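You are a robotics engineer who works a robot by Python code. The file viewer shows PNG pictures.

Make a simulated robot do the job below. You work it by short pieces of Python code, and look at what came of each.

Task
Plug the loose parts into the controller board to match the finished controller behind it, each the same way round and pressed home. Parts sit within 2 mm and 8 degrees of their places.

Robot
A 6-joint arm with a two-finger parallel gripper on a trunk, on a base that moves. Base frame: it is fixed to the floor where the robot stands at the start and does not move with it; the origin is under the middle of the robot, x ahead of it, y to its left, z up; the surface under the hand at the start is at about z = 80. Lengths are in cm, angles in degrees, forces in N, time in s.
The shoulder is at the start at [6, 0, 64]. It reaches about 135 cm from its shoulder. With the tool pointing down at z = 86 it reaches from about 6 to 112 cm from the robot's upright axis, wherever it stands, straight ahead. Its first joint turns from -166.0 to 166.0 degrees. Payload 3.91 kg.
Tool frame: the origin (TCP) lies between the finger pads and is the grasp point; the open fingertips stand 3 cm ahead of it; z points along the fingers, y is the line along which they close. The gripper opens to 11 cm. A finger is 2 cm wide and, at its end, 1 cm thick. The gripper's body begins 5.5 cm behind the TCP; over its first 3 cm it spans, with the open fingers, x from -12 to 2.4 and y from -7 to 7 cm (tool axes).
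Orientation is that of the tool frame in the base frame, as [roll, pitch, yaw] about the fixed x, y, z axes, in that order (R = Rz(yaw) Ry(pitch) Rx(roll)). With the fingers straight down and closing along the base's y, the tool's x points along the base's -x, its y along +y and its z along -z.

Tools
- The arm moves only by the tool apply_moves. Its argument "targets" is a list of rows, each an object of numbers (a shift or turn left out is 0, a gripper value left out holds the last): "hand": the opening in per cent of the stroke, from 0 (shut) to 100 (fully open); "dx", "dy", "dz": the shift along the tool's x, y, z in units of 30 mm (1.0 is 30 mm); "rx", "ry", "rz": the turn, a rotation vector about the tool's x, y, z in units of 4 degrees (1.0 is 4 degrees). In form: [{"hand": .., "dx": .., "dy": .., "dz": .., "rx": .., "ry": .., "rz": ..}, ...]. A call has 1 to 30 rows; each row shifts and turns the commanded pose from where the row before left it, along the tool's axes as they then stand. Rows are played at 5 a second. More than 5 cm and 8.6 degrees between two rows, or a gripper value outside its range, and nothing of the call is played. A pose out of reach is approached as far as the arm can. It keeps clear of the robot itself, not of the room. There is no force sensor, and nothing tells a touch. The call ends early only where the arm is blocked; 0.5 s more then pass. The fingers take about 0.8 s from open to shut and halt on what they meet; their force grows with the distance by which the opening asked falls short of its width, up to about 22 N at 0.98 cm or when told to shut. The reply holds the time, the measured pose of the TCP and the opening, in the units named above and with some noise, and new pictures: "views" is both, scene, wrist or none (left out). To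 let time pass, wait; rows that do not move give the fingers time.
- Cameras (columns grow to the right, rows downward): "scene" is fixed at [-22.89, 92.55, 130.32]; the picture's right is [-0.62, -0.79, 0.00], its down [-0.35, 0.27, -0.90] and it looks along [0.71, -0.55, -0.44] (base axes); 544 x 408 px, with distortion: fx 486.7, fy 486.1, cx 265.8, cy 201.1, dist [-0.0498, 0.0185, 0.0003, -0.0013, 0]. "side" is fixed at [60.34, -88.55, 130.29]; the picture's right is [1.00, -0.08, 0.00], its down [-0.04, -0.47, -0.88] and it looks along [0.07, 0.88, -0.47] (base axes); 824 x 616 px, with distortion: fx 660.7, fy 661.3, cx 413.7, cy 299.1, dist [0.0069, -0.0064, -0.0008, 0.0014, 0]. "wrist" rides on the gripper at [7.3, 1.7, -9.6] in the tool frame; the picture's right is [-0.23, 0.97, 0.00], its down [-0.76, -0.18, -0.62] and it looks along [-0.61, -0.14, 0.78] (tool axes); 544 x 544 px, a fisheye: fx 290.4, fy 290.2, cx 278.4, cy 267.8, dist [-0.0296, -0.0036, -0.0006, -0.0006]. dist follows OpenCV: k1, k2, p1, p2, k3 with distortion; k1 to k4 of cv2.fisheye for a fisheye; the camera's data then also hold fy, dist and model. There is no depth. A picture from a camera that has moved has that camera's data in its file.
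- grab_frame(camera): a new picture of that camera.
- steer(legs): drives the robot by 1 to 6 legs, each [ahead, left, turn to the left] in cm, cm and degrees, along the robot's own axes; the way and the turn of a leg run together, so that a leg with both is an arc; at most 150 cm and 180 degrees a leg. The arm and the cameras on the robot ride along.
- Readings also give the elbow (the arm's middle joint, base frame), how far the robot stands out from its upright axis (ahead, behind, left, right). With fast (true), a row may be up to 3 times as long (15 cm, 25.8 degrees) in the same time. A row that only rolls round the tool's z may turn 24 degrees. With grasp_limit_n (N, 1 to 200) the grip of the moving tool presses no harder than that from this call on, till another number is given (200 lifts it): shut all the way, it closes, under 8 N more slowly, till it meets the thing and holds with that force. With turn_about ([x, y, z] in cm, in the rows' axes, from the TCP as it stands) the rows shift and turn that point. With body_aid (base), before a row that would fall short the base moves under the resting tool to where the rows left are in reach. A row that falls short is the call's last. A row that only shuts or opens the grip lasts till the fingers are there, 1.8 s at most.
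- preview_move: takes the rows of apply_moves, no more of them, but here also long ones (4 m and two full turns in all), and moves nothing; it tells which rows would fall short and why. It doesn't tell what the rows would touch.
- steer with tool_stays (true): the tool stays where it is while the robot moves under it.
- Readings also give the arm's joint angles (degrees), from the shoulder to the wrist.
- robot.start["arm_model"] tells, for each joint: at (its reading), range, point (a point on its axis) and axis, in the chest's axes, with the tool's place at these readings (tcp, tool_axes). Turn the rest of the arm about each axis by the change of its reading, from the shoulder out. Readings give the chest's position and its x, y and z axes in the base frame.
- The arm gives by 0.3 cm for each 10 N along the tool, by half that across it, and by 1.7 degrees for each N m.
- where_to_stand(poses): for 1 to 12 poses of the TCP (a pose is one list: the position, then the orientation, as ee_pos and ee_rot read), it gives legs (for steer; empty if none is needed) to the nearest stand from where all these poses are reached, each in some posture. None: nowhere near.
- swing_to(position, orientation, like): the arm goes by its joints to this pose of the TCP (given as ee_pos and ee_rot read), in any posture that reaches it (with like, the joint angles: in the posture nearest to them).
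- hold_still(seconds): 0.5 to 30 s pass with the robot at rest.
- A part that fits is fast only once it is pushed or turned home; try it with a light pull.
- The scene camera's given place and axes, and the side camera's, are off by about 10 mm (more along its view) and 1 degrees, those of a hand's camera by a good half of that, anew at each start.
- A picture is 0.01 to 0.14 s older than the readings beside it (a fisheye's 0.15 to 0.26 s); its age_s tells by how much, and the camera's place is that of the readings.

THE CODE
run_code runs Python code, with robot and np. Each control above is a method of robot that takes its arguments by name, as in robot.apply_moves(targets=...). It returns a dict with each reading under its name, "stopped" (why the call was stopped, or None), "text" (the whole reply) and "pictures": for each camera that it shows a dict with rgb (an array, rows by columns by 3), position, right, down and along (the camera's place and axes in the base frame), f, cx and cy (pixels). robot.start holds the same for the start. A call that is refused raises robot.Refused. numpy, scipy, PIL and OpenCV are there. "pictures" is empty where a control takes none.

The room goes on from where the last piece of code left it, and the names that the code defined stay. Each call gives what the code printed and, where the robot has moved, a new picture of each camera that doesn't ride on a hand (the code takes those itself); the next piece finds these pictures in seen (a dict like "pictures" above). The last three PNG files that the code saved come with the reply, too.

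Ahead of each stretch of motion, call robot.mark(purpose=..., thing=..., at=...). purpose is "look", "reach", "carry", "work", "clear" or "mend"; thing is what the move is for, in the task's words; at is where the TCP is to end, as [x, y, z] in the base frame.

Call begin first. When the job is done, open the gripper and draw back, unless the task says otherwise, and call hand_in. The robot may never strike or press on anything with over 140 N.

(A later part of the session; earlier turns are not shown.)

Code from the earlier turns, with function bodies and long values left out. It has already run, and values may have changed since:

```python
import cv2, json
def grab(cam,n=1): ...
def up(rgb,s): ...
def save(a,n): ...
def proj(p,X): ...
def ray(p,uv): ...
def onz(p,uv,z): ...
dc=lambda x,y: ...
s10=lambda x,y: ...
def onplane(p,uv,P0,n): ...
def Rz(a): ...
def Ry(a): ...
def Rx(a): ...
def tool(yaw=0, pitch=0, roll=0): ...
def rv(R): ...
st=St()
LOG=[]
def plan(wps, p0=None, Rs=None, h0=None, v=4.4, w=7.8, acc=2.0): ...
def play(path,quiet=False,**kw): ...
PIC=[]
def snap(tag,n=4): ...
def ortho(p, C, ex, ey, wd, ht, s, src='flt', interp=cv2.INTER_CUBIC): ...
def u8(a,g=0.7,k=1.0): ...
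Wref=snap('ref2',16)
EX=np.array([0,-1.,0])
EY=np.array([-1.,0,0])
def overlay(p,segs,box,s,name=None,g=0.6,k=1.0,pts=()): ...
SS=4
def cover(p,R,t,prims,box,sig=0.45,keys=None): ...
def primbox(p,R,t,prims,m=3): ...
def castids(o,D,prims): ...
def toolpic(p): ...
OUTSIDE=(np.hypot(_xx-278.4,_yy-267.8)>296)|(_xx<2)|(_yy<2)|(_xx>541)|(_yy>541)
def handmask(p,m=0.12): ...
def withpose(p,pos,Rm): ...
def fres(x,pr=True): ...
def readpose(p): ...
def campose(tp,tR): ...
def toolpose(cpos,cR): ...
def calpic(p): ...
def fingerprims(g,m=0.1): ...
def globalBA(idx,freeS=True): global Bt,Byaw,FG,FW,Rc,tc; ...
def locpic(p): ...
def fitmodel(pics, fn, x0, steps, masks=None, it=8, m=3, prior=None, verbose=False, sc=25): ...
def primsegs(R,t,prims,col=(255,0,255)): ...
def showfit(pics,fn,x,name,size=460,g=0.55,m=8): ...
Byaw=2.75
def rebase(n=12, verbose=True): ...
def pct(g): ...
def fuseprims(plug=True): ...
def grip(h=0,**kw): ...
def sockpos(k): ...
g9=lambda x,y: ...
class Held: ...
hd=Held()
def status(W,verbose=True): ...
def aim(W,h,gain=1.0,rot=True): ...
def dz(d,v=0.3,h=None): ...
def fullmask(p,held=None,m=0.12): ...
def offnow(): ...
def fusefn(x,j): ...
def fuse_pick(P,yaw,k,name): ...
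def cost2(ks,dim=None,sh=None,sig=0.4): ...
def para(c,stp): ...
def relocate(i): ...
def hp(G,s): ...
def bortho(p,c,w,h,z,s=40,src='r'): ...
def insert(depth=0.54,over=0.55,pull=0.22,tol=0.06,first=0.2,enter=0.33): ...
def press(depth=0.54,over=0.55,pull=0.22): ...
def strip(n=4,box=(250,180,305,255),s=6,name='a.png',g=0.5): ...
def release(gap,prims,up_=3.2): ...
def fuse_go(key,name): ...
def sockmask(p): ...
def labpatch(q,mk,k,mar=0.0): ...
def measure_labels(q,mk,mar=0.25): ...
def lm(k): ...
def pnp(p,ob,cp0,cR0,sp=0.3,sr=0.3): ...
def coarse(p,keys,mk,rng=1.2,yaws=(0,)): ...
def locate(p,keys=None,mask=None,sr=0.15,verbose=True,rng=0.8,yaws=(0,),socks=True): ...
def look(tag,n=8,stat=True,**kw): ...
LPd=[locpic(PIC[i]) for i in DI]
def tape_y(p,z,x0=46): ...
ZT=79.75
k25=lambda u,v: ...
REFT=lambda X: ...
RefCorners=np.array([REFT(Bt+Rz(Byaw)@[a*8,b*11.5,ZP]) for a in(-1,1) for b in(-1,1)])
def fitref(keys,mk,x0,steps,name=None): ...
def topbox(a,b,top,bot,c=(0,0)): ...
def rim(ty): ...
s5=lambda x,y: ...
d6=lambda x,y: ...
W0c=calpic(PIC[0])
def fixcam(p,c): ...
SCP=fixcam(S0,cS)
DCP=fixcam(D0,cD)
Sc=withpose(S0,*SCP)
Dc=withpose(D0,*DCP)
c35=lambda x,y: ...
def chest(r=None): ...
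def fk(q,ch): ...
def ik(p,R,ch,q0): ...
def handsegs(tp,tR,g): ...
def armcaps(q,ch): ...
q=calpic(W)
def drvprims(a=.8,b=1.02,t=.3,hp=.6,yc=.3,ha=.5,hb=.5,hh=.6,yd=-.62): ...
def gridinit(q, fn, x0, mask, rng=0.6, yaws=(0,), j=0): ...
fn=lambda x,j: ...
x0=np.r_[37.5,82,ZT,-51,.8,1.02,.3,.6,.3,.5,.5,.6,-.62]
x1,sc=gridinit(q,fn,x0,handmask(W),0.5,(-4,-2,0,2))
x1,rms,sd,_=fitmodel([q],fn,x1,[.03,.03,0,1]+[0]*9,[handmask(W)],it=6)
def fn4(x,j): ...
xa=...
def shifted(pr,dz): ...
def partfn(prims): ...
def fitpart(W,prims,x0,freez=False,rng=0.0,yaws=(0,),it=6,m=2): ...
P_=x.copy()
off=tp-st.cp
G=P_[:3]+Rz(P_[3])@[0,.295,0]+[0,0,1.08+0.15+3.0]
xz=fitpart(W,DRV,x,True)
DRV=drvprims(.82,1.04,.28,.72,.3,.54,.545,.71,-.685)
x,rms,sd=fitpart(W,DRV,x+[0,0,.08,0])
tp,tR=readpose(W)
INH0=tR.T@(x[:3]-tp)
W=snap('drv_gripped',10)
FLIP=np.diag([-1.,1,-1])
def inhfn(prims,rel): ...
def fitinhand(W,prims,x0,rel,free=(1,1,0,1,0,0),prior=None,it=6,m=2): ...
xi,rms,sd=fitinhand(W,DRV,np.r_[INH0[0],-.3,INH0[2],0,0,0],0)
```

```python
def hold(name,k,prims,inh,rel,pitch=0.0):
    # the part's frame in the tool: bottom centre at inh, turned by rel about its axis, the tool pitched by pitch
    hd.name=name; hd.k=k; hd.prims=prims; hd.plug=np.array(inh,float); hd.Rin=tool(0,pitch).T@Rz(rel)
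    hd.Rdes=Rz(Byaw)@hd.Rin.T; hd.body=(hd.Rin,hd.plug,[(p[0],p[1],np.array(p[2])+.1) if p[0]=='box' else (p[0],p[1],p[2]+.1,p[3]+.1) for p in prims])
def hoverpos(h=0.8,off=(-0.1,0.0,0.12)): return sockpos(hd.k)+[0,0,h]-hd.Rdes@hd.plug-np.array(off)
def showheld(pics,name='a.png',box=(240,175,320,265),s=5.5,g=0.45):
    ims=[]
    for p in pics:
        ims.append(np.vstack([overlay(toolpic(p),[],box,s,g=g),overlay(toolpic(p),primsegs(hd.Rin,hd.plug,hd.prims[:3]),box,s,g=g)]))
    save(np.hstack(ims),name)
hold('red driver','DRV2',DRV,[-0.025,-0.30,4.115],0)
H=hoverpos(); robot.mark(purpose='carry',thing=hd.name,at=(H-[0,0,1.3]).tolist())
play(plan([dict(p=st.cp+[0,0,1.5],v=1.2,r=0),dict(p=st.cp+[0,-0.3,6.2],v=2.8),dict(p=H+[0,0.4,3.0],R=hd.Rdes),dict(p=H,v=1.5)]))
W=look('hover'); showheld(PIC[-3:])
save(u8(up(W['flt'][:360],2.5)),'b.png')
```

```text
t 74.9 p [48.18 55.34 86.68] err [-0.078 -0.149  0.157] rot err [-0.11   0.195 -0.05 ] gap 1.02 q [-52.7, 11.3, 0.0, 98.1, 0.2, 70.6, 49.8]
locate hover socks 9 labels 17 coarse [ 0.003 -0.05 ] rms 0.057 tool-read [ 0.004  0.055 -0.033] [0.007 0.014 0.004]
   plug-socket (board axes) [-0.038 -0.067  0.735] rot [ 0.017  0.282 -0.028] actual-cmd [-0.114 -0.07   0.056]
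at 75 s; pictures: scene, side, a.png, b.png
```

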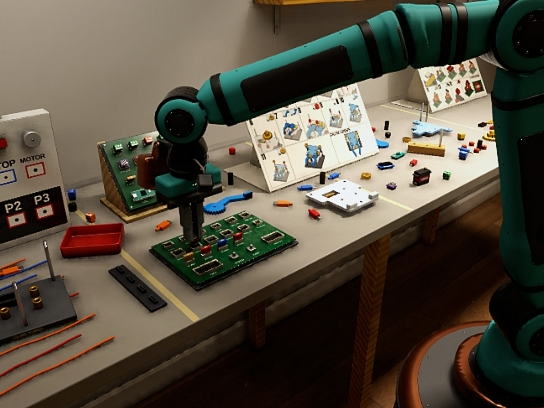

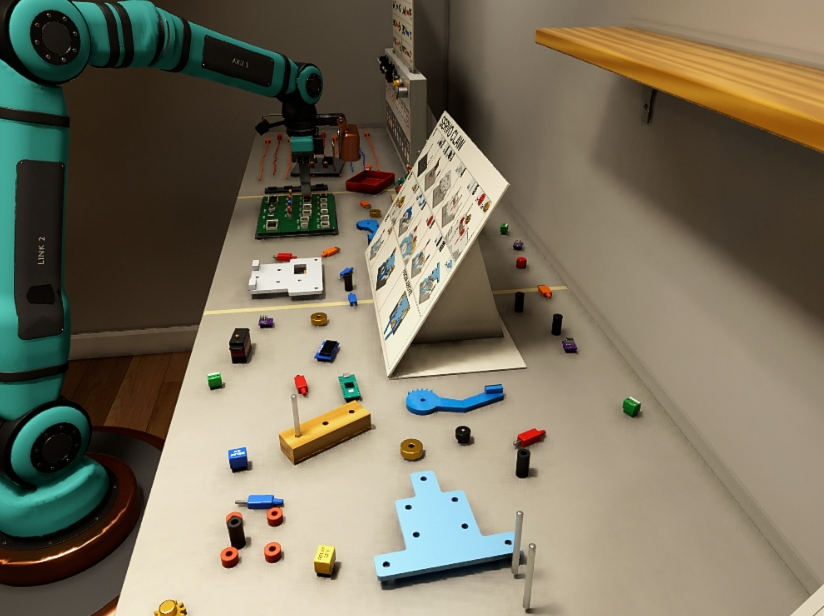

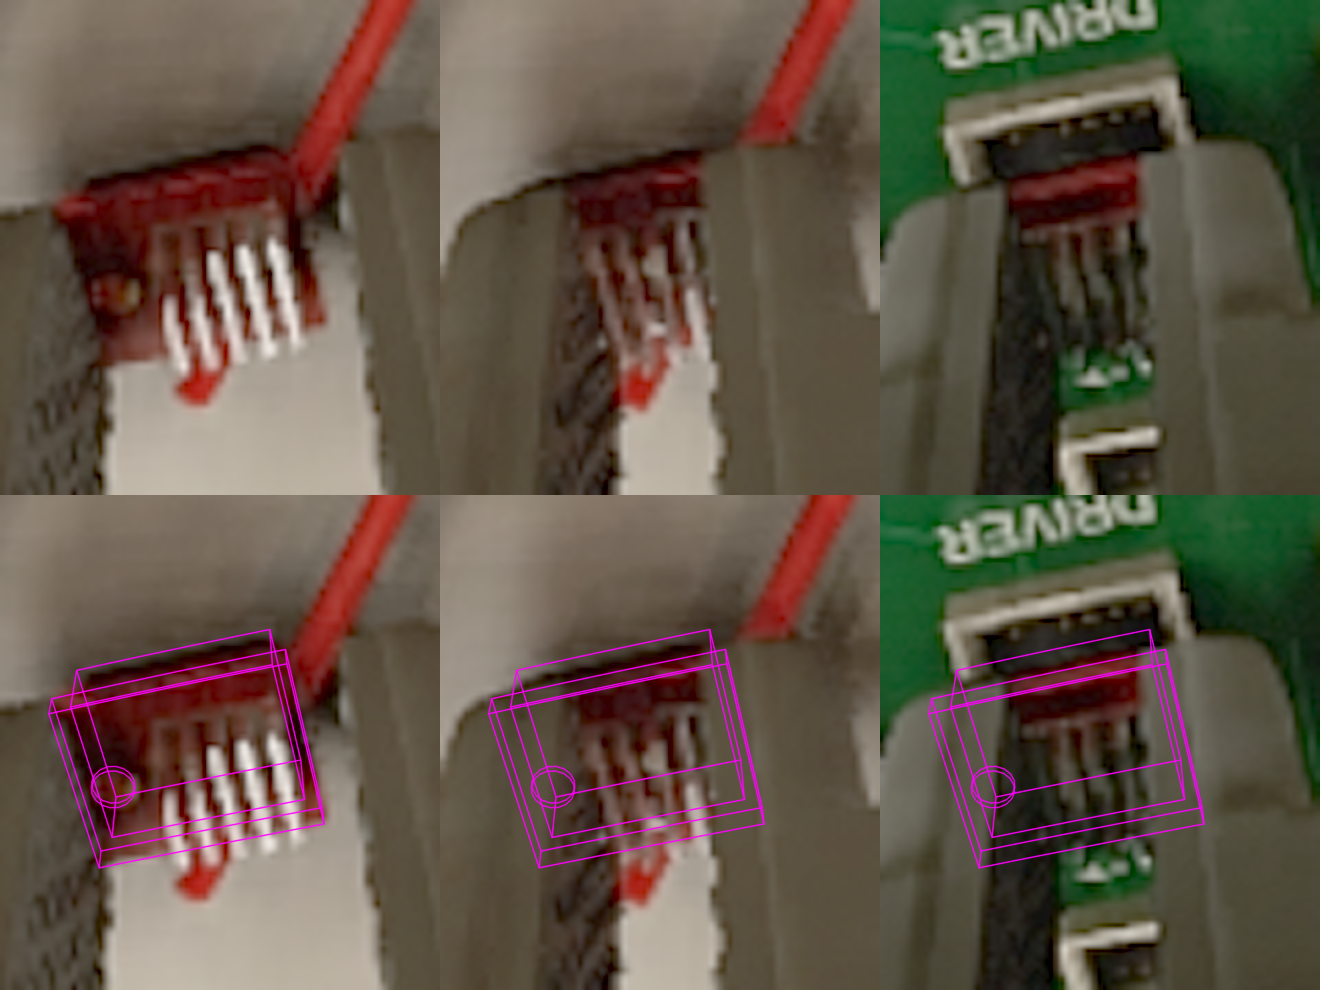

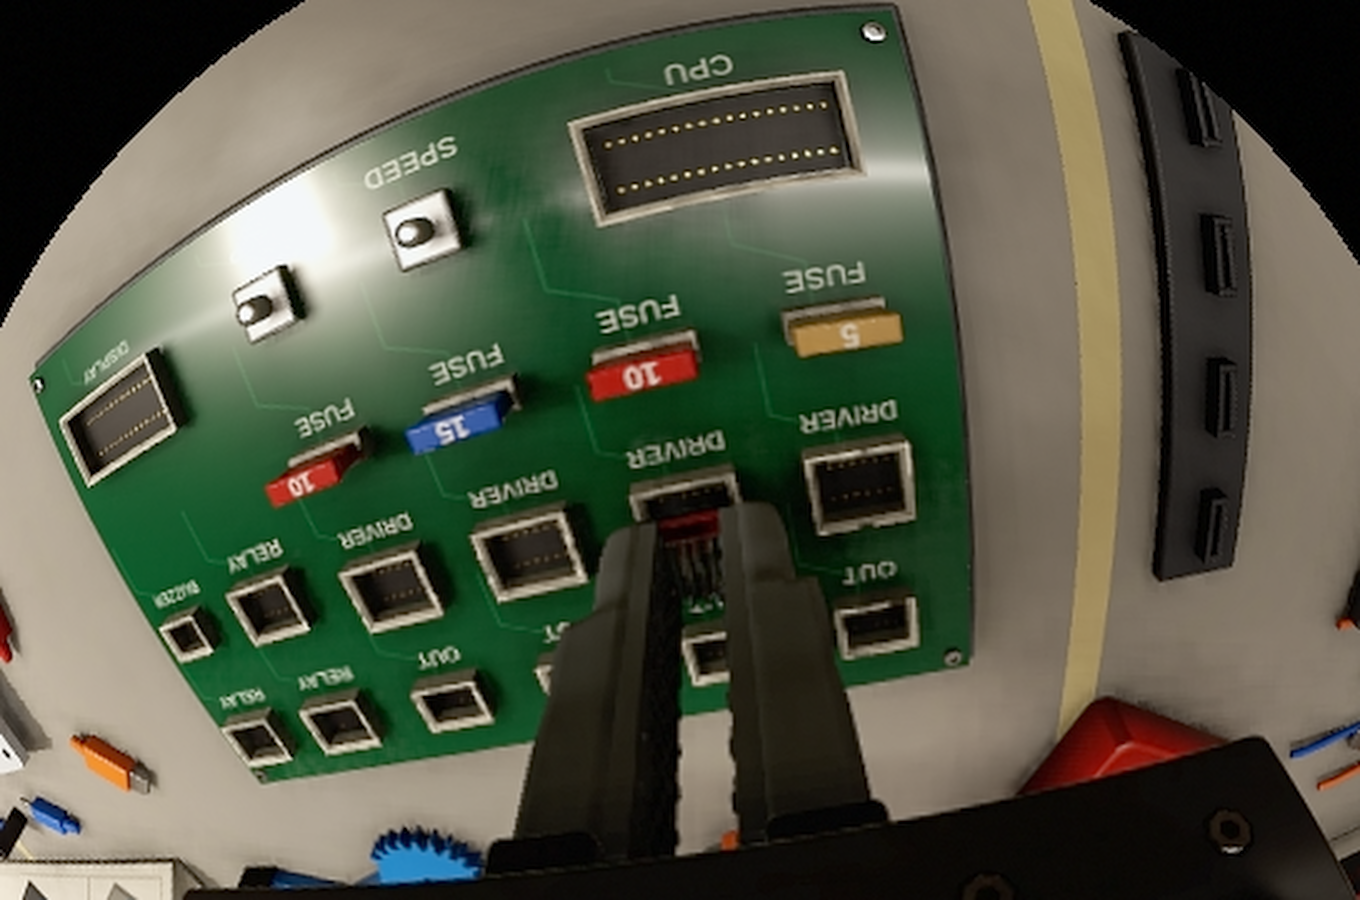

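```python
hd.plug[0]=-0.05
ok=insert(); print(ok); strip(5,box=(240,175,320,265),s=4)
```

```text
plug-socket (board axes) [0.106 0.087 0.217] rot [ 0.085 -0.346  0.411] actual-cmd [-0.04   0.016  0.073]
   plug-socket (board axes) [0.097 0.058 0.121] rot [ 0.018 -0.141  0.294] actual-cmd [0.069 0.083 0.074]
   plug-socket (board axes) [ 0.012 -0.081 -0.089] rot [ 0.04  -0.148  0.296] actual-cmd [ 0.066 -0.011  0.315]
NOT IN
False
at 77 s; pictures: scene, side, a.png
```

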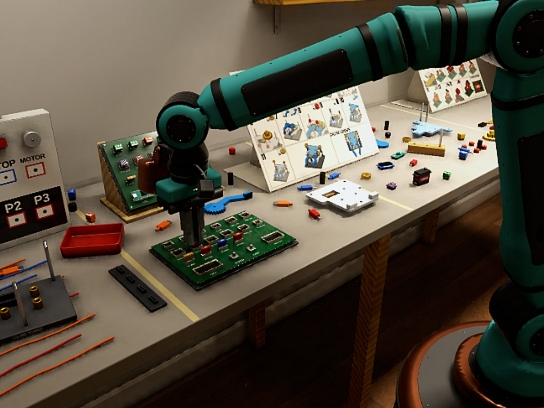

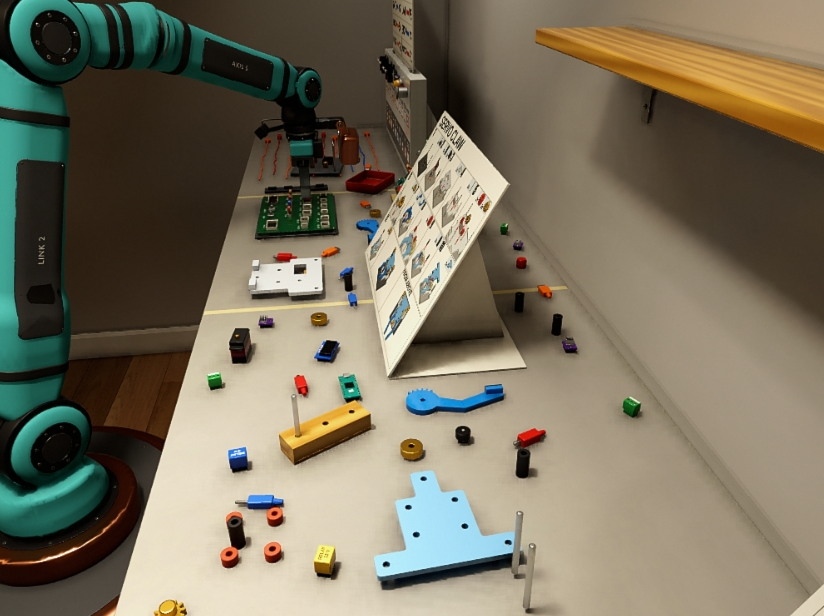

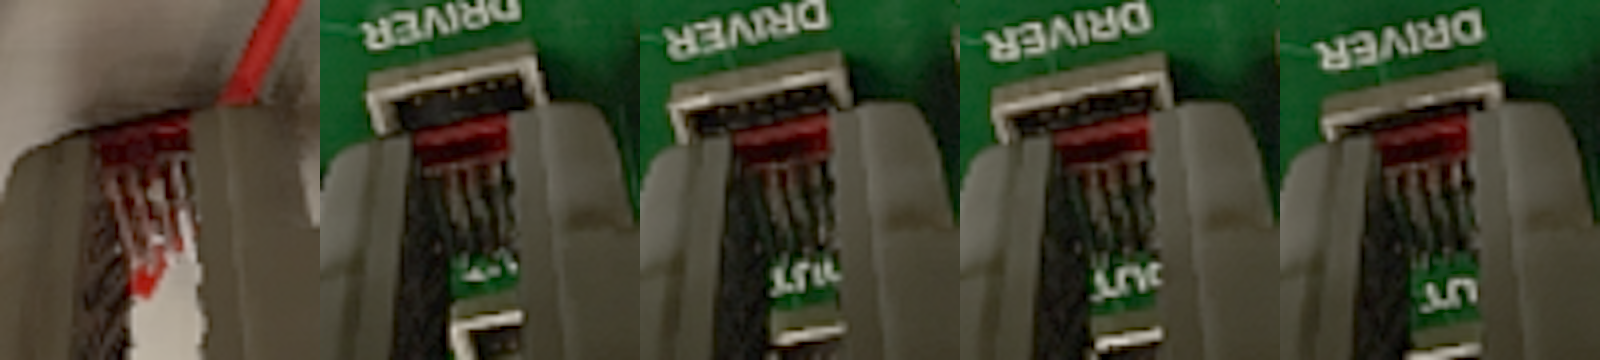

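```python
def nudge(dx,dy,dzz=0.0):
    play(plan([dict(p=st.cp+Rz(Byaw)@[dx,dy,dzz],v=0.2)],acc=1),quiet=True); LOG[-1]['contact']=True
    return look('nudge',verbose=False)
W=nudge(-0.01,0.11,0.0); showheld(PIC[-2:],s=8,box=(245,178,315,240))
```

```text
plug-socket (board axes) [-0.033  0.003 -0.231] rot [ 0.132 -0.129  0.306] actual-cmd [ 0.034 -0.046  0.174]
at 78 s; pictures: scene, side, a.png
```

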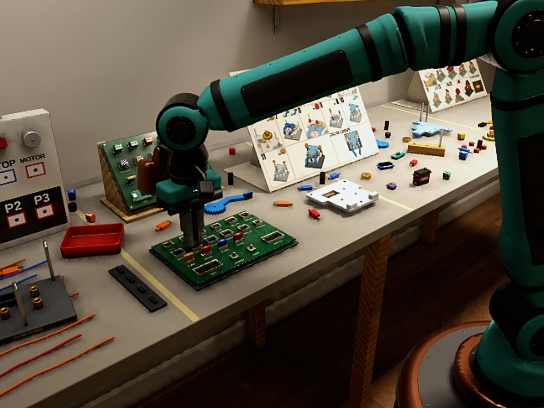

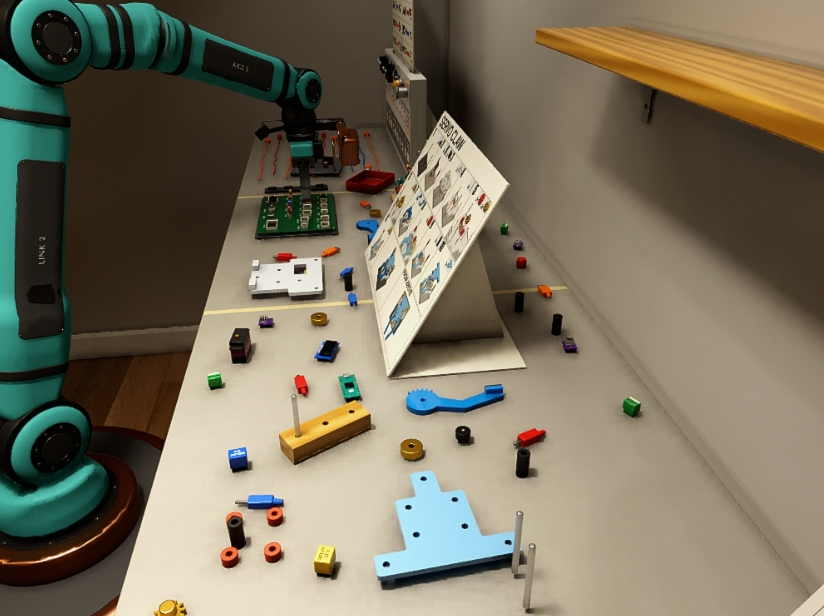

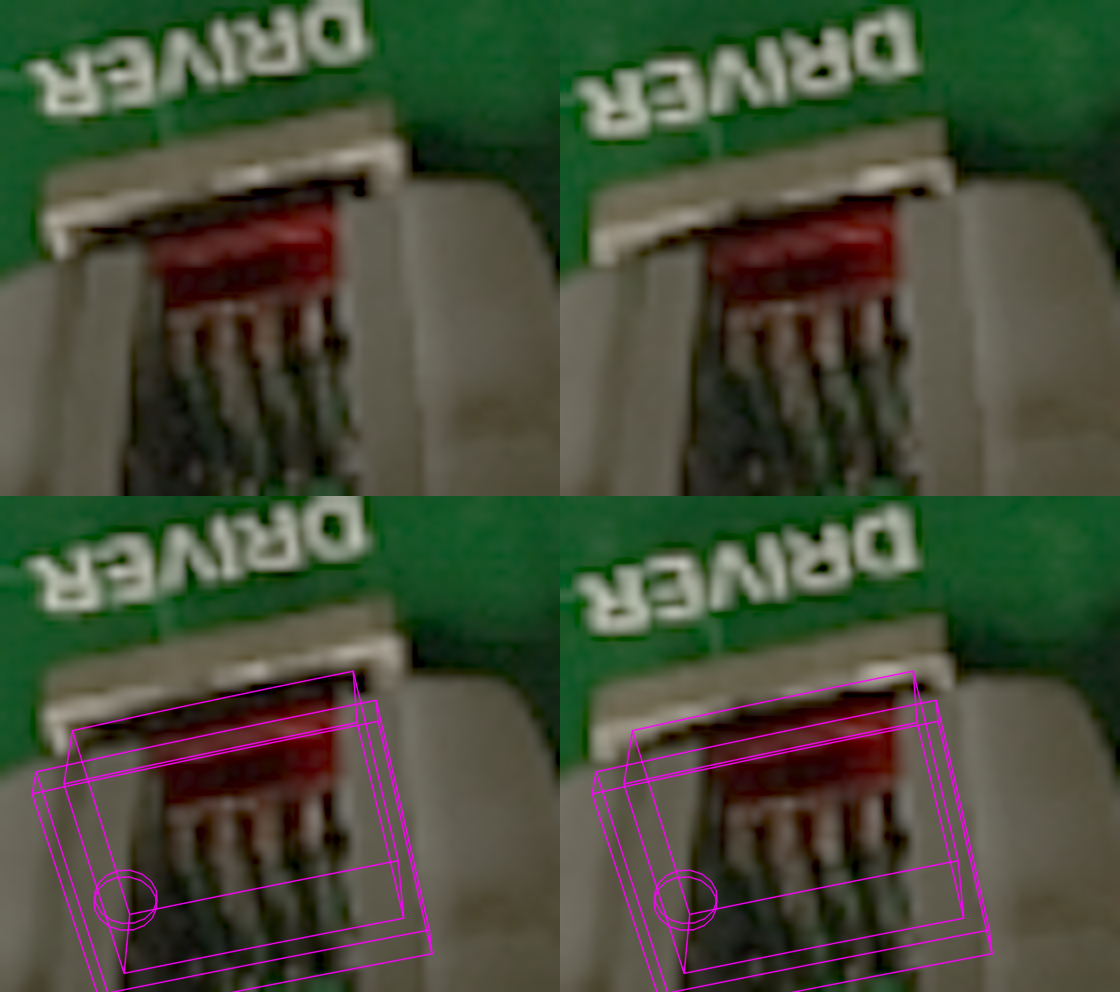

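```python
ok=press(); print(ok); showheld(PIC[-3:],s=6,box=(245,178,315,250))
```

```text
plug-socket (board axes) [-0.03   0.039 -0.583] rot [ 0.219 -0.213  0.274] actual-cmd [ 0.029 -0.016  0.581]
   plug-socket (board axes) [-0.03   0.033 -0.586] rot [ 0.155 -0.121  0.297] actual-cmd [ 0.036 -0.017 -0.148]
pressed to -0.583 force 17 N; after pull -0.586 pull 7 N
True
at 79 s; pictures: scene, side, a.png
```

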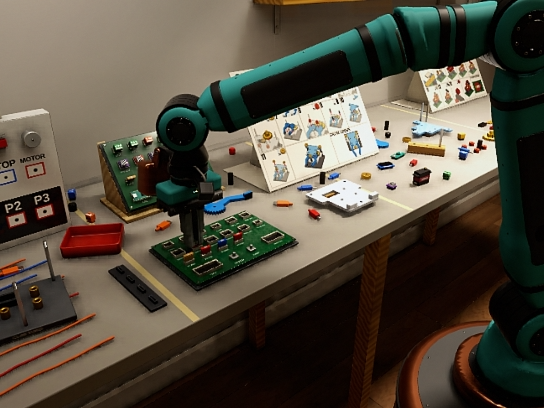

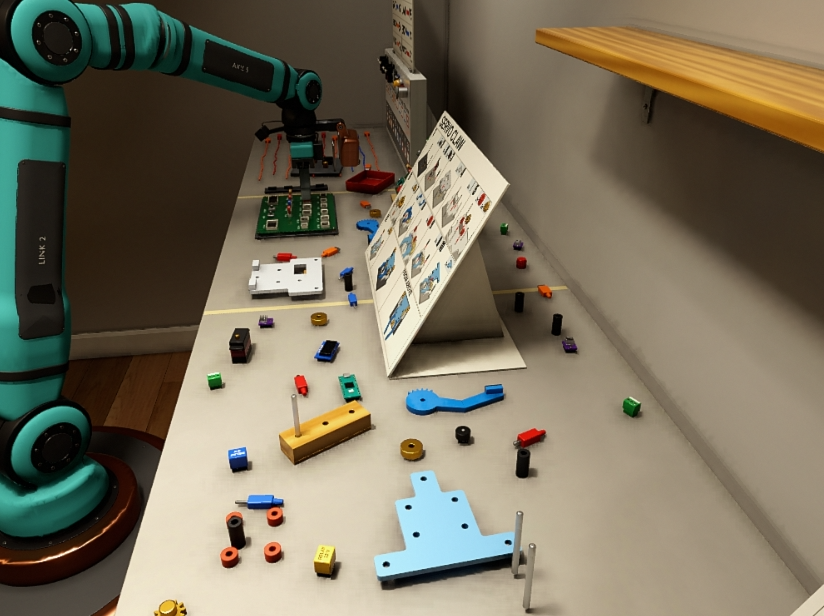

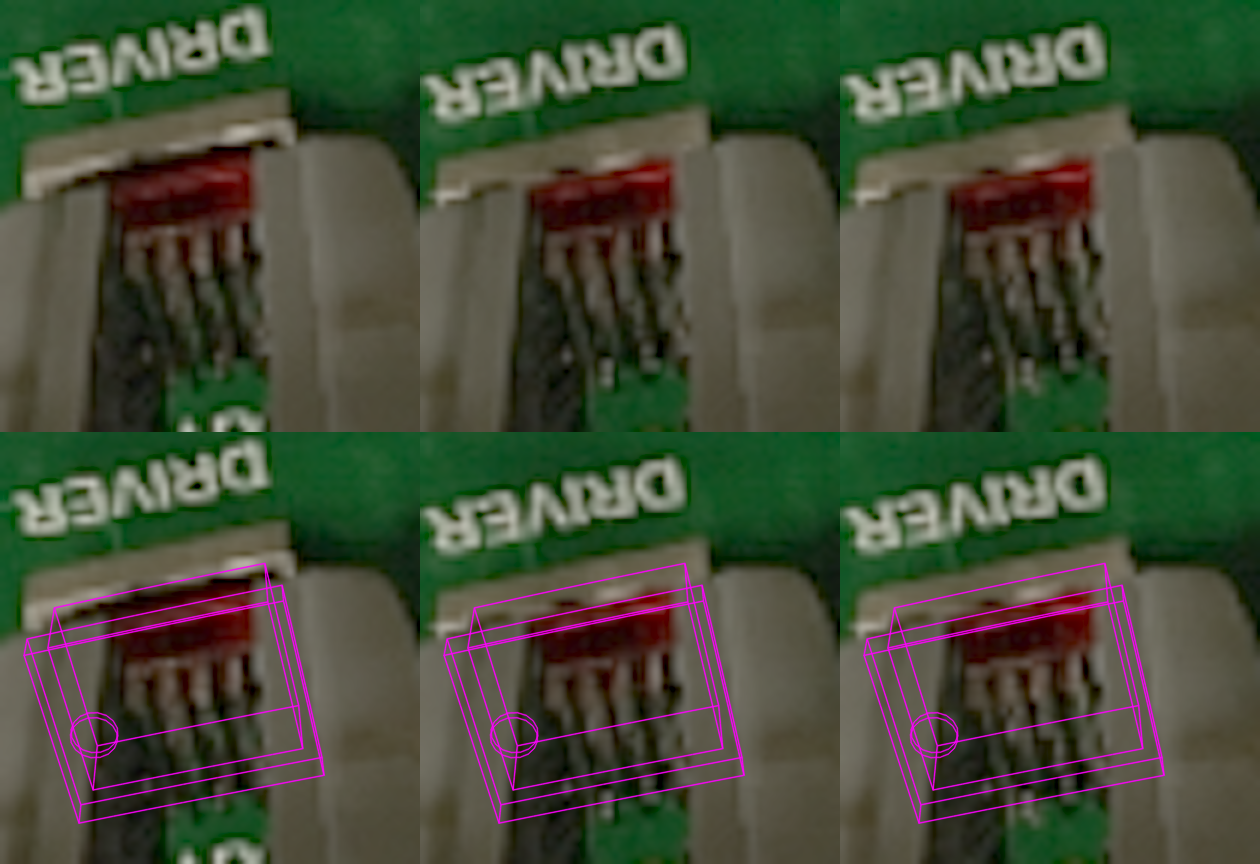

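```python
D3=withpose(grab('side',16),*DCP); S3=withpose(grab('scene',16),*SCP); WR=calpic(Wref)
PP={'purpleA':(44.7,1.9),'greenA':(39.6,-13.4),'display':(54.3,-7.2),'cpu':(57.4,-16.2),'blueA':(45.2,-29.9),'yellow':(55,-44.6),'buzzer':(70.6,-27.6),'greenB':(91.9,-24.7),'purpleB':(88.7,-9.8),'redknob':(88.7,19.4),'purpleC':(89.9,27.5),'greenC':(88.9,35.6),'orange':(73,66.7),'blackknob':(80.9,68),'blueB':(87.2,66.1)}
def oc(p,k,z,w=7,s=30): 
    im=np.ascontiguousarray(u8(ortho(p,np.r_[PP[k],z],EX,EY,w,w,s),0.6)); cv2.putText(im,k,(3,14),0,.5,(255,0,255),1); return im
ks=['purpleA','greenA','display','cpu','blueA','yellow','buzzer']; zs=[.95,2,.95,.95,2.1,2.1,1.7]
save(np.vstack([np.hstack([oc(p,k,ZT+z) for k,z in zip(ks,zs)]) for p in (W0c,Dc,Sc)]),'a.png')
def zoom(p,k,w=24,s=12):
    uv=proj(p,np.r_[PP[k],ZT+1])[0]; x0,y0=int(uv[0]-w/2),int(uv[1]-w/2); im=overlay(p,[],(x0,y0,x0+w,y0+w),s,g=0.55); cv2.putText(im,k,(3,14),0,.5,(255,0,255),1); return im
save(np.vstack([np.hstack([zoom(D3,'greenB'),zoom(D3,'purpleB'),zoom(D3,'greenC'),zoom(D3,'purpleC'),zoom(D3,'buzzer')]),np.hstack([zoom(WR,'purpleC'),zoom(WR,'orange',36,8),zoom(WR,'blackknob'),zoom(S3,'orange'),zoom(S3,'blueB')]),np.hstack([zoom(D3,'greenA'),zoom(D3,'blueA',32,9),zoom(D3,'yellow',36,8),zoom(D3,'purpleA'),zoom(locpic(PIC[17]),'blueB')])]),'b.png')
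```

```text
Traceback (most recent call last):
  File "code54", line 10, in <module>
    save(np.vstack([np.hstack([zoom(D3,'greenB'),zoom(D3,'purpleB'),zoom(D3,'greenC'),zoom(D3,'purpleC'),zoom(D3,'buzzer')]),np.hstack([zoom(WR,'purpleC'),zoom(WR,'orange',36,8),zoom(WR,'blackknob'),zoom(S3,'orange'),zoom(S3,'blueB')]),np.hstack([zoom(D3,'greenA'),zoom(D3,'blueA',32,9),zoom(D3,'yellow',36,8),zoom(D3,'purpleA'),zoom(locpic(PIC[17]),'blueB')])]),'b.png')
         ~~~~~~~~~^^^^^^^^^^^^^^^^^^^^^^^^^^^^^^^^^^^^^^^^^^^^^^^^^^^^^^^^^^^^^^^^^^^^^^^^^^^^^^^^^^^^^^^^^^^^^^^^^^^^^^^^^^^^^^^^^^^^^^^^^^^^^^^^^^^^^^^^^^^^^^^^^^^^^^^^^^^^^^^^^^^^^^^^^^^^^^^^^^^^^^^^^^^^^^^^^^^^^^^^^^^^^^^^^^^^^^^^^^^^^^^^^^^^^^^^^^^^^^^^^^^^^^^^^^^^^^^^^^^^^^^^^^^^^^^^^^^^^^^^^^^^^^^^^^^^^^^^^^^^^^^^^^^^^^^^^^^^^^^^^^^^^^^^^^^^^^^^^^^^^^^^
ValueError: all the input array dimensions except for the concatenation axis must match exactly, but along dimension 1, the array at index 0 has size 1440 and the array at index 2 has size 1260
at 79 s; pictures: a.png
```

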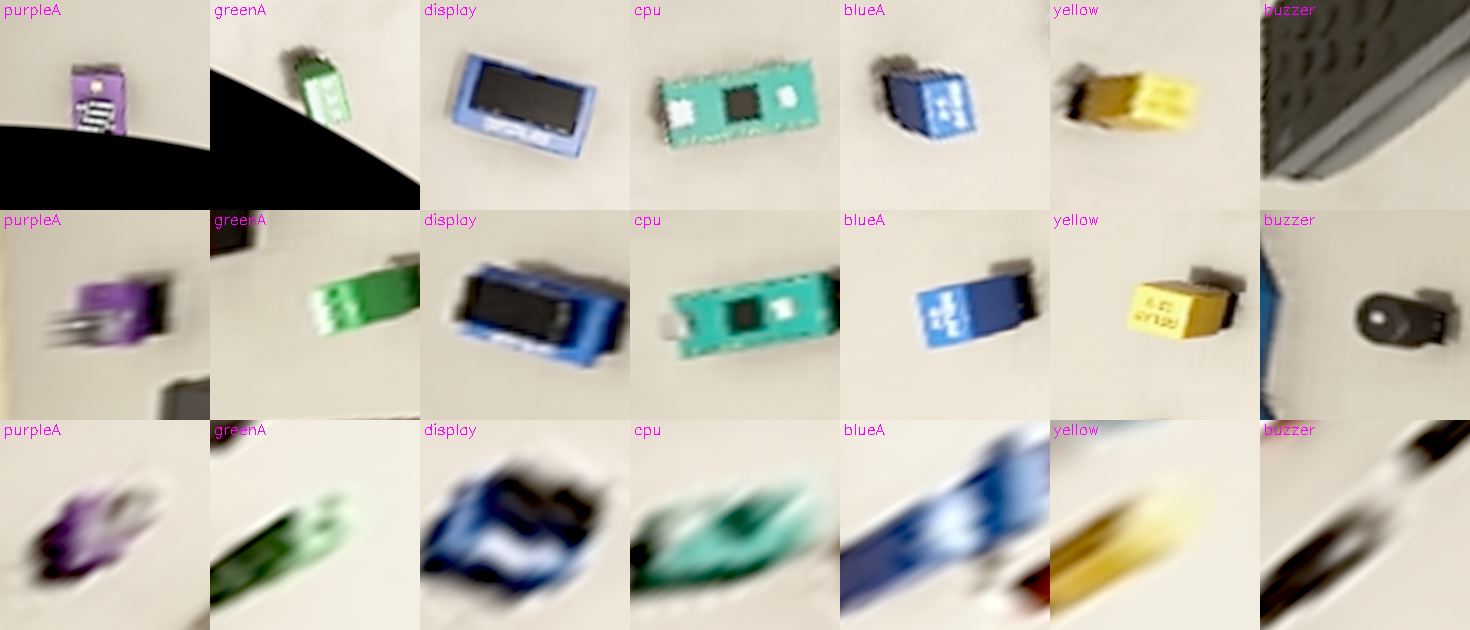

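```python
def zoom(p,k,w=24,size=288,z=1.0,g=0.55):
    uv=proj(p,np.r_[PP[k],ZT+z])[0]; s=size/w; M=np.array([[s,0,size/2-uv[0]*s],[0,s,size/2-uv[1]*s]])
    im=np.ascontiguousarray(u8(cv2.warpAffine(np.asarray(p['flt'],np.float32),M,(size,size),flags=cv2.INTER_CUBIC),g)); cv2.putText(im,k,(3,14),0,.5,(255,0,255),1); return im
save(np.vstack([np.hstack([zoom(D3,'greenB',30),zoom(D3,'purpleB'),zoom(D3,'greenC'),zoom(D3,'purpleC'),zoom(D3,'buzzer')]),np.hstack([zoom(WR,'purpleC'),zoom(WR,'orange',36),zoom(WR,'blackknob'),zoom(S3,'orange'),zoom(S3,'blueB')]),np.hstack([zoom(D3,'greenA'),zoom(D3,'blueA',32),zoom(D3,'yellow',36),zoom(D3,'purpleA'),zoom(locpic(PIC[17]),'blueB')])]),'b.png')
save(np.hstack([u8(up(WR['flt'][0:230,380:544],5),0.5),u8(up(WR['flt'][50:280,0:190],5),0.5)]),'a.png')
```

```text
at 79 s; pictures: b.png, a.png
```

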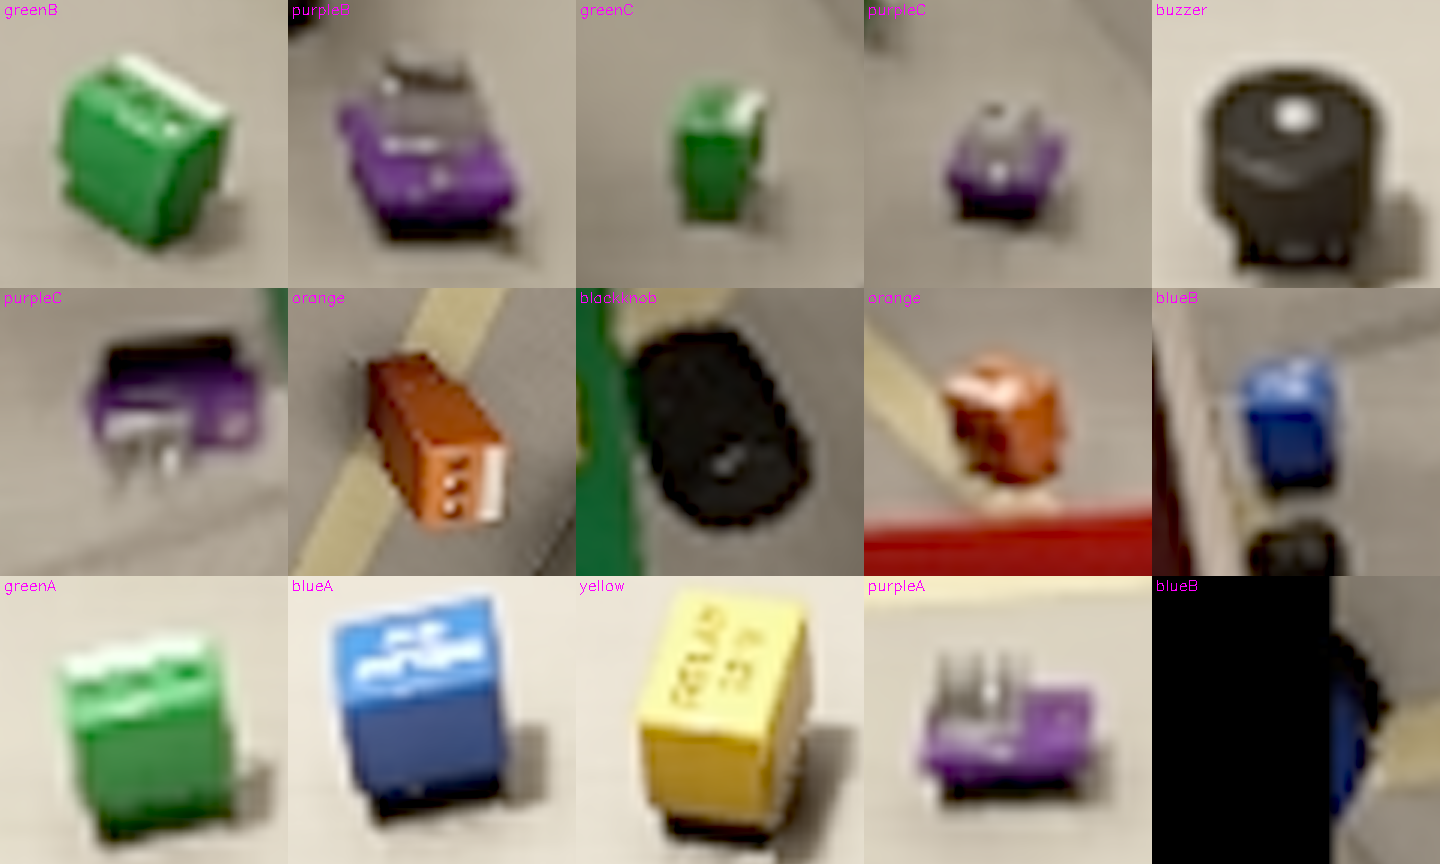

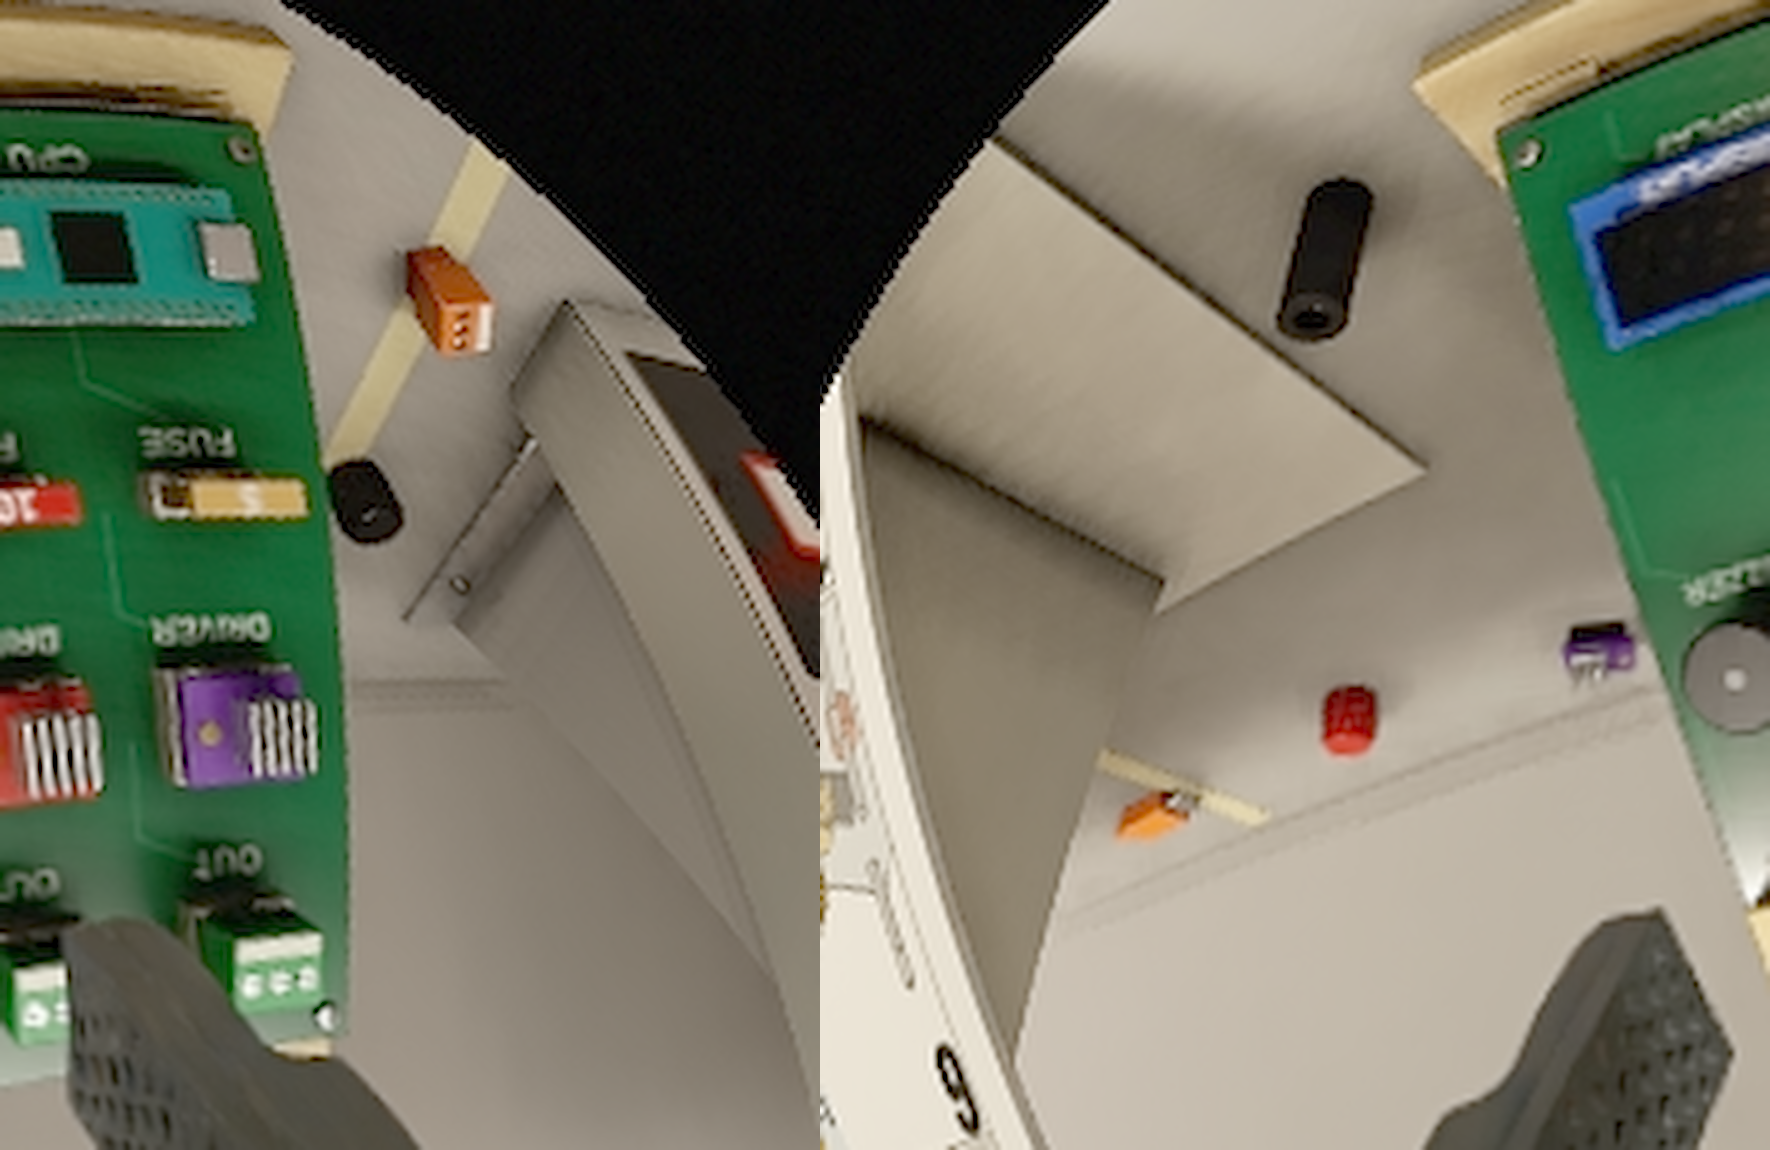

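```python
ra=lambda x,y:np.array([380+(x+.5)/5-.5,(y+.5)/5-.5]); rb=lambda x,y:np.array([(x-820+.5)/5-.5,50+(y+.5)/5-.5])
BE=2.9; RB=Rz(BE); tob=lambda X:(np.atleast_2d(X)@RB)   # bench axes
for k,uv in {'panel front':ra(568,302),'panel back':ra(512,385),'foot a':ra(535,440),'foot b':ra(405,618),'gusset a':ra(555,490),'gusset b':ra(455,625),'wall l1':ra(430,682),'wall l2':ra(430,708),'signfoot':rb(1425,468),'sgusset':rb(1162,580),'sgusset0':rb(862,415),'wall r1':rb(1400,783),'wall r2':rb(1420,812),'tape end':rb(1268,815),'spacer':rb(1340,205),'stand fl':ra(290,60),'stand fr':rb(1415,85)}.items(): print(k,onz(WR,uv,ZT)[0],tob(onz(WR,uv,ZT))[0])
g1=onz(WR,ra(455,625),ZT)[0]; print('panel gusset up',tob(onplane(WR,ra(775,975),g1,RB[:,1])))
g2=onz(WR,rb(1162,580),ZT+.2)[0]; print('sign gusset up',tob(onplane(WR,rb(1015,1060),g2,RB[:,1])))
for nm,X in {'signBR':[62.709,-14.434,79.85],'signBL':[60.678,27.977,79.85],'signTR':[77.651,-13.881,106.127],'signTL':[75.639,28.052,106.218],'bracket':[97.607,-4.065,110.494],'panel top':[73.516,70.671,104.498],'panel top back':[77.045,70.964,104.537],'gussetR':[80.149,-5.106,79.75],'stand bl':[81.42,61.526,79.75],'edge':[34.305,6.983,79.75]}.items(): print(nm,tob(X))
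print('ref',tob(RefCorners)); print({k:np.round(tob(np.r_[v,0])[0,:2],1).tolist() for k,v in PP.items()})
print('side wall lines',tob(onz(Dc,[dc(1300,665),dc(1322,655)],ZT)))
A_=np.array([78.5,60.3,0]); print('stand cheek',tob(onplane(Sc,[s10(72,280),s10(150,265),s10(160,835),s10(370,985)],RB@[0,56.0,0],RB[:,1])))
save(u8(up(D3['flt'][200:470,480:720],5),0.9),'a.png')
_cover=cover
def cover(p,R,t,prims,box,sig=0.45,keys=None):
    if p['model']=='fisheye': return _cover(p,R,t,prims,box,sig,keys)
    x0,y0,x1,y1=box; U,V=np.meshgrid((np.arange(x0*SS,x1*SS)+.5)/SS-.5,(np.arange(y0*SS,y1*SS)+.5)/SS-.5); D=ray(p,np.c_[U.ravel(),V.ravel()])@R
    ids=castids(R.T@(p['position']-t),D,prims)[0].reshape(U.shape)
    if keys is None: keys=np.unique(ids)
    return np.stack([cv2.resize(cv2.GaussianBlur((ids==k).astype(np.float32),(0,0),sig*SS,borderType=cv2.BORDER_REPLICATE),(x1-x0,y1-y0),interpolation=cv2.INTER_AREA) for k in keys],-1),keys
def primbox(p,R,t,prims,m=3):
    pts=[]
    for pr in prims:
        h=np.array(pr[2]) if pr[0]!='cyl' else np.array([pr[2],pr[2],pr[3]])
        pts+= [np.array(pr[1])+h*np.array([a,b,c]) for a in(-1,0,1) for b in(-1,0,1) for c in(-1,1)]
    uv=proj(p,np.array(pts)@R.T+t); lo=np.floor(uv.min(0))-m; hi=np.ceil(uv.max(0))+m+1; H_,W_=p['flt'].shape[:2]
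    return [int(np.clip(v,0,n)) for v,n in zip((lo[0],lo[1],hi[0],hi[1]),(W_,H_,W_,H_))]
def outprims(a=.62,b=.82,H=2.1,hp=.65,xs=-.38,ws=.17,xc=.15,dy=.5):
    g={i:100+i for i in range(6)}
    return [('box',[0,0,(hp+H)/2],[a,b,(H-hp)/2]),('box',[0,0,hp/2],[.49,.75,hp/2]),('box',[xs,0,H],[ws,b-.05,.01])]+[('cyl',[xc,j*dy,H],.17,.012,g) for j in(-1,0,1)]
def relprims(a=.75,b=.94,H=2.2,hp=.65): return [('box',[0,0,(hp+H)/2],[a,b,(H-hp)/2]),('box',[0,0,hp/2],[.65,.85,hp/2])]
YAW={}; ims=[]
for k,pics,pr,y0 in [('greenB',[D3],outprims(),range(180,260,10)),('purpleB',[D3],DRV,range(-30,31,10)),('greenC',[D3],outprims(),range(120,211,10)),('purpleC',[WR,D3],DRV,range(130,211,10)),('orange',[WR,S3],outprims(),range(-100,-39,10)),('blueB',[S3],relprims(),range(0,180,10))]:
    fn=partfn(pr); x,sc=gridinit(pics[0],fn,np.r_[PP[k],ZT,0],None,0.8,list(y0)); x,rms,sd,_=fitmodel(pics[:1],fn,x,[.05,.05,0,3],None,it=8,m=2); print(k,x,round(rms,1),sd); YAW[k]=x
    R,t,_=fn(x,0); b=primbox(pics[0],R,t,pr,5); w=max(b[2]-b[0],b[3]-b[1]); box=(b[0],b[1],b[0]+w,b[1]+w)
    ims.append(np.vstack([cv2.resize(overlay(pics[0],s_,box,250/w,g=.55),(250,250)) for s_ in ([],primsegs(R,t,pr[:3]))]))
save(np.hstack(ims),'b.png')
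```

```text
panel front [73.155 71.283 79.75 ] [76.667 67.49  79.75 ]
panel back [76.558 71.265 79.75 ] [80.066 67.3   79.75 ]
foot a [78.562 73.255 79.75 ] [82.168 69.187 79.75 ]
foot b [87.905 73.47  79.75 ] [91.51  68.929 79.75 ]
gusset a [80.592 75.291 79.75 ] [84.298 71.118 79.75 ]
gusset b [88.178 75.703 79.75 ] [91.896 71.145 79.75 ]
wall l1 [91.901 76.734 79.75 ] [95.665 71.986 79.75 ]
wall l2 [93.758 77.793 79.75 ] [97.574 72.95  79.75 ]
signfoot [79.941 28.262 79.75 ] [81.269 24.181 79.75 ]
sgusset [79.431 19.607 79.75 ] [80.321 15.563 79.75 ]
sgusset0 [68.278 19.14  79.75 ] [69.159 15.661 79.75 ]
wall r1 [95.546 16.467 79.75 ] [96.256 11.612 79.75 ]
wall r2 [98.344 15.39  79.75 ] [98.997 10.395 79.75 ]
tape end [94.344 10.858 79.75 ] [94.773  6.071 79.75 ]
spacer [71.171 31.683 79.75 ] [72.683 28.041 79.75 ]
stand fl [68.118 61.617 79.75 ] [71.148 58.091 79.75 ]
stand fr [69.316 34.45  79.75 ] [70.971 30.899 79.75 ]
panel gusset up [[84.007 71.145 93.869]]
sign gusset up [[76.453 15.831 92.877]]
signBR [[ 61.898 -17.588  79.85 ]]
signBL [[62.016 24.871 79.85 ]]
signTR [[ 76.849 -17.792 106.127]]
signTL [[ 76.961  24.189 106.218]]
bracket [[ 97.276  -8.998 110.494]]
panel top [[ 76.997  66.861 104.498]]
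panel top back [[ 80.537  66.975 104.537]]
gussetR [[79.788 -9.154 79.75 ]]
stand bl [[84.429 57.328 79.75 ]]
edge [[34.614  5.238 79.75 ]]
ref [[71.098 32.867 82.357]
 [71.089 55.867 82.37 ]
 [81.379 32.864 94.616]
 [81.369 55.864 94.63 ]]
{'purpleA': [44.7, -0.4], 'greenA': [38.9, -15.4], 'display': [53.9, -9.9], 'cpu': [56.5, -19.1], 'blueA': [43.6, -32.1], 'yellow': [52.7, -47.3], 'buzzer': [69.1, -31.1], 'greenB': [90.5, -29.3], 'purpleB': [88.1, -14.3], 'redknob': [89.6, 14.9], 'purpleC': [91.2, 22.9], 'greenC': [90.6, 31.1], 'orange': [76.3, 62.9], 'blackknob': [84.2, 63.8], 'blueB': [90.4, 61.6]}
side wall lines [[ 95.164 -21.987  79.75 ]
 [ 96.745 -21.268  79.75 ]]
stand cheek [[84.04  56.    94.135]
 [79.329 56.    95.731]
 [84.185 56.    80.349]
 [73.098 56.    80.808]]
Traceback (most recent call last):
  File "code56", line 32, in <module>
    fn=partfn(pr); x,sc=gridinit(pics[0],fn,np.r_[PP[k],ZT,0],None,0.8,list(y0)); x,rms,sd,_=fitmodel(pics[:1],fn,x,[.05,.05,0,3],None,it=8,m=2); print(k,x,round(rms,1),sd); YAW[k]=x
                        ~~~~~~~~^^^^^^^^^^^^^^^^^^^^^^^^^^^^^^^^^^^^^^^^^^^^^^^^
  File "code47", line 14, in gridinit
    Ic=np.ascontiguousarray(I[...,c]-I[...,c].mean()); b=np.stack([cv2.matchTemplate(Ic,np.ascontiguousarray(C[...,k]),cv2.TM_CCORR) for k in range(len(keys))],-1).astype(np.float64)
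                                                                   ~~~~~~~~~~~~~~~~~^^^^^^^^^^^^^^^^^^^^^^^^^^^^^^^^^^^^^^^^^^^^^^^^
cv2.error: OpenCV(4.12.0) /io/opencv/modules/imgproc/src/templmatch.cpp:1168: error: (-215:Assertion failed) (depth == CV_8U || depth == CV_32F) && type == _templ.type() && _img.dims() <= 2 in function 'matchTemplate'
at 79 s; pictures: a.png
```

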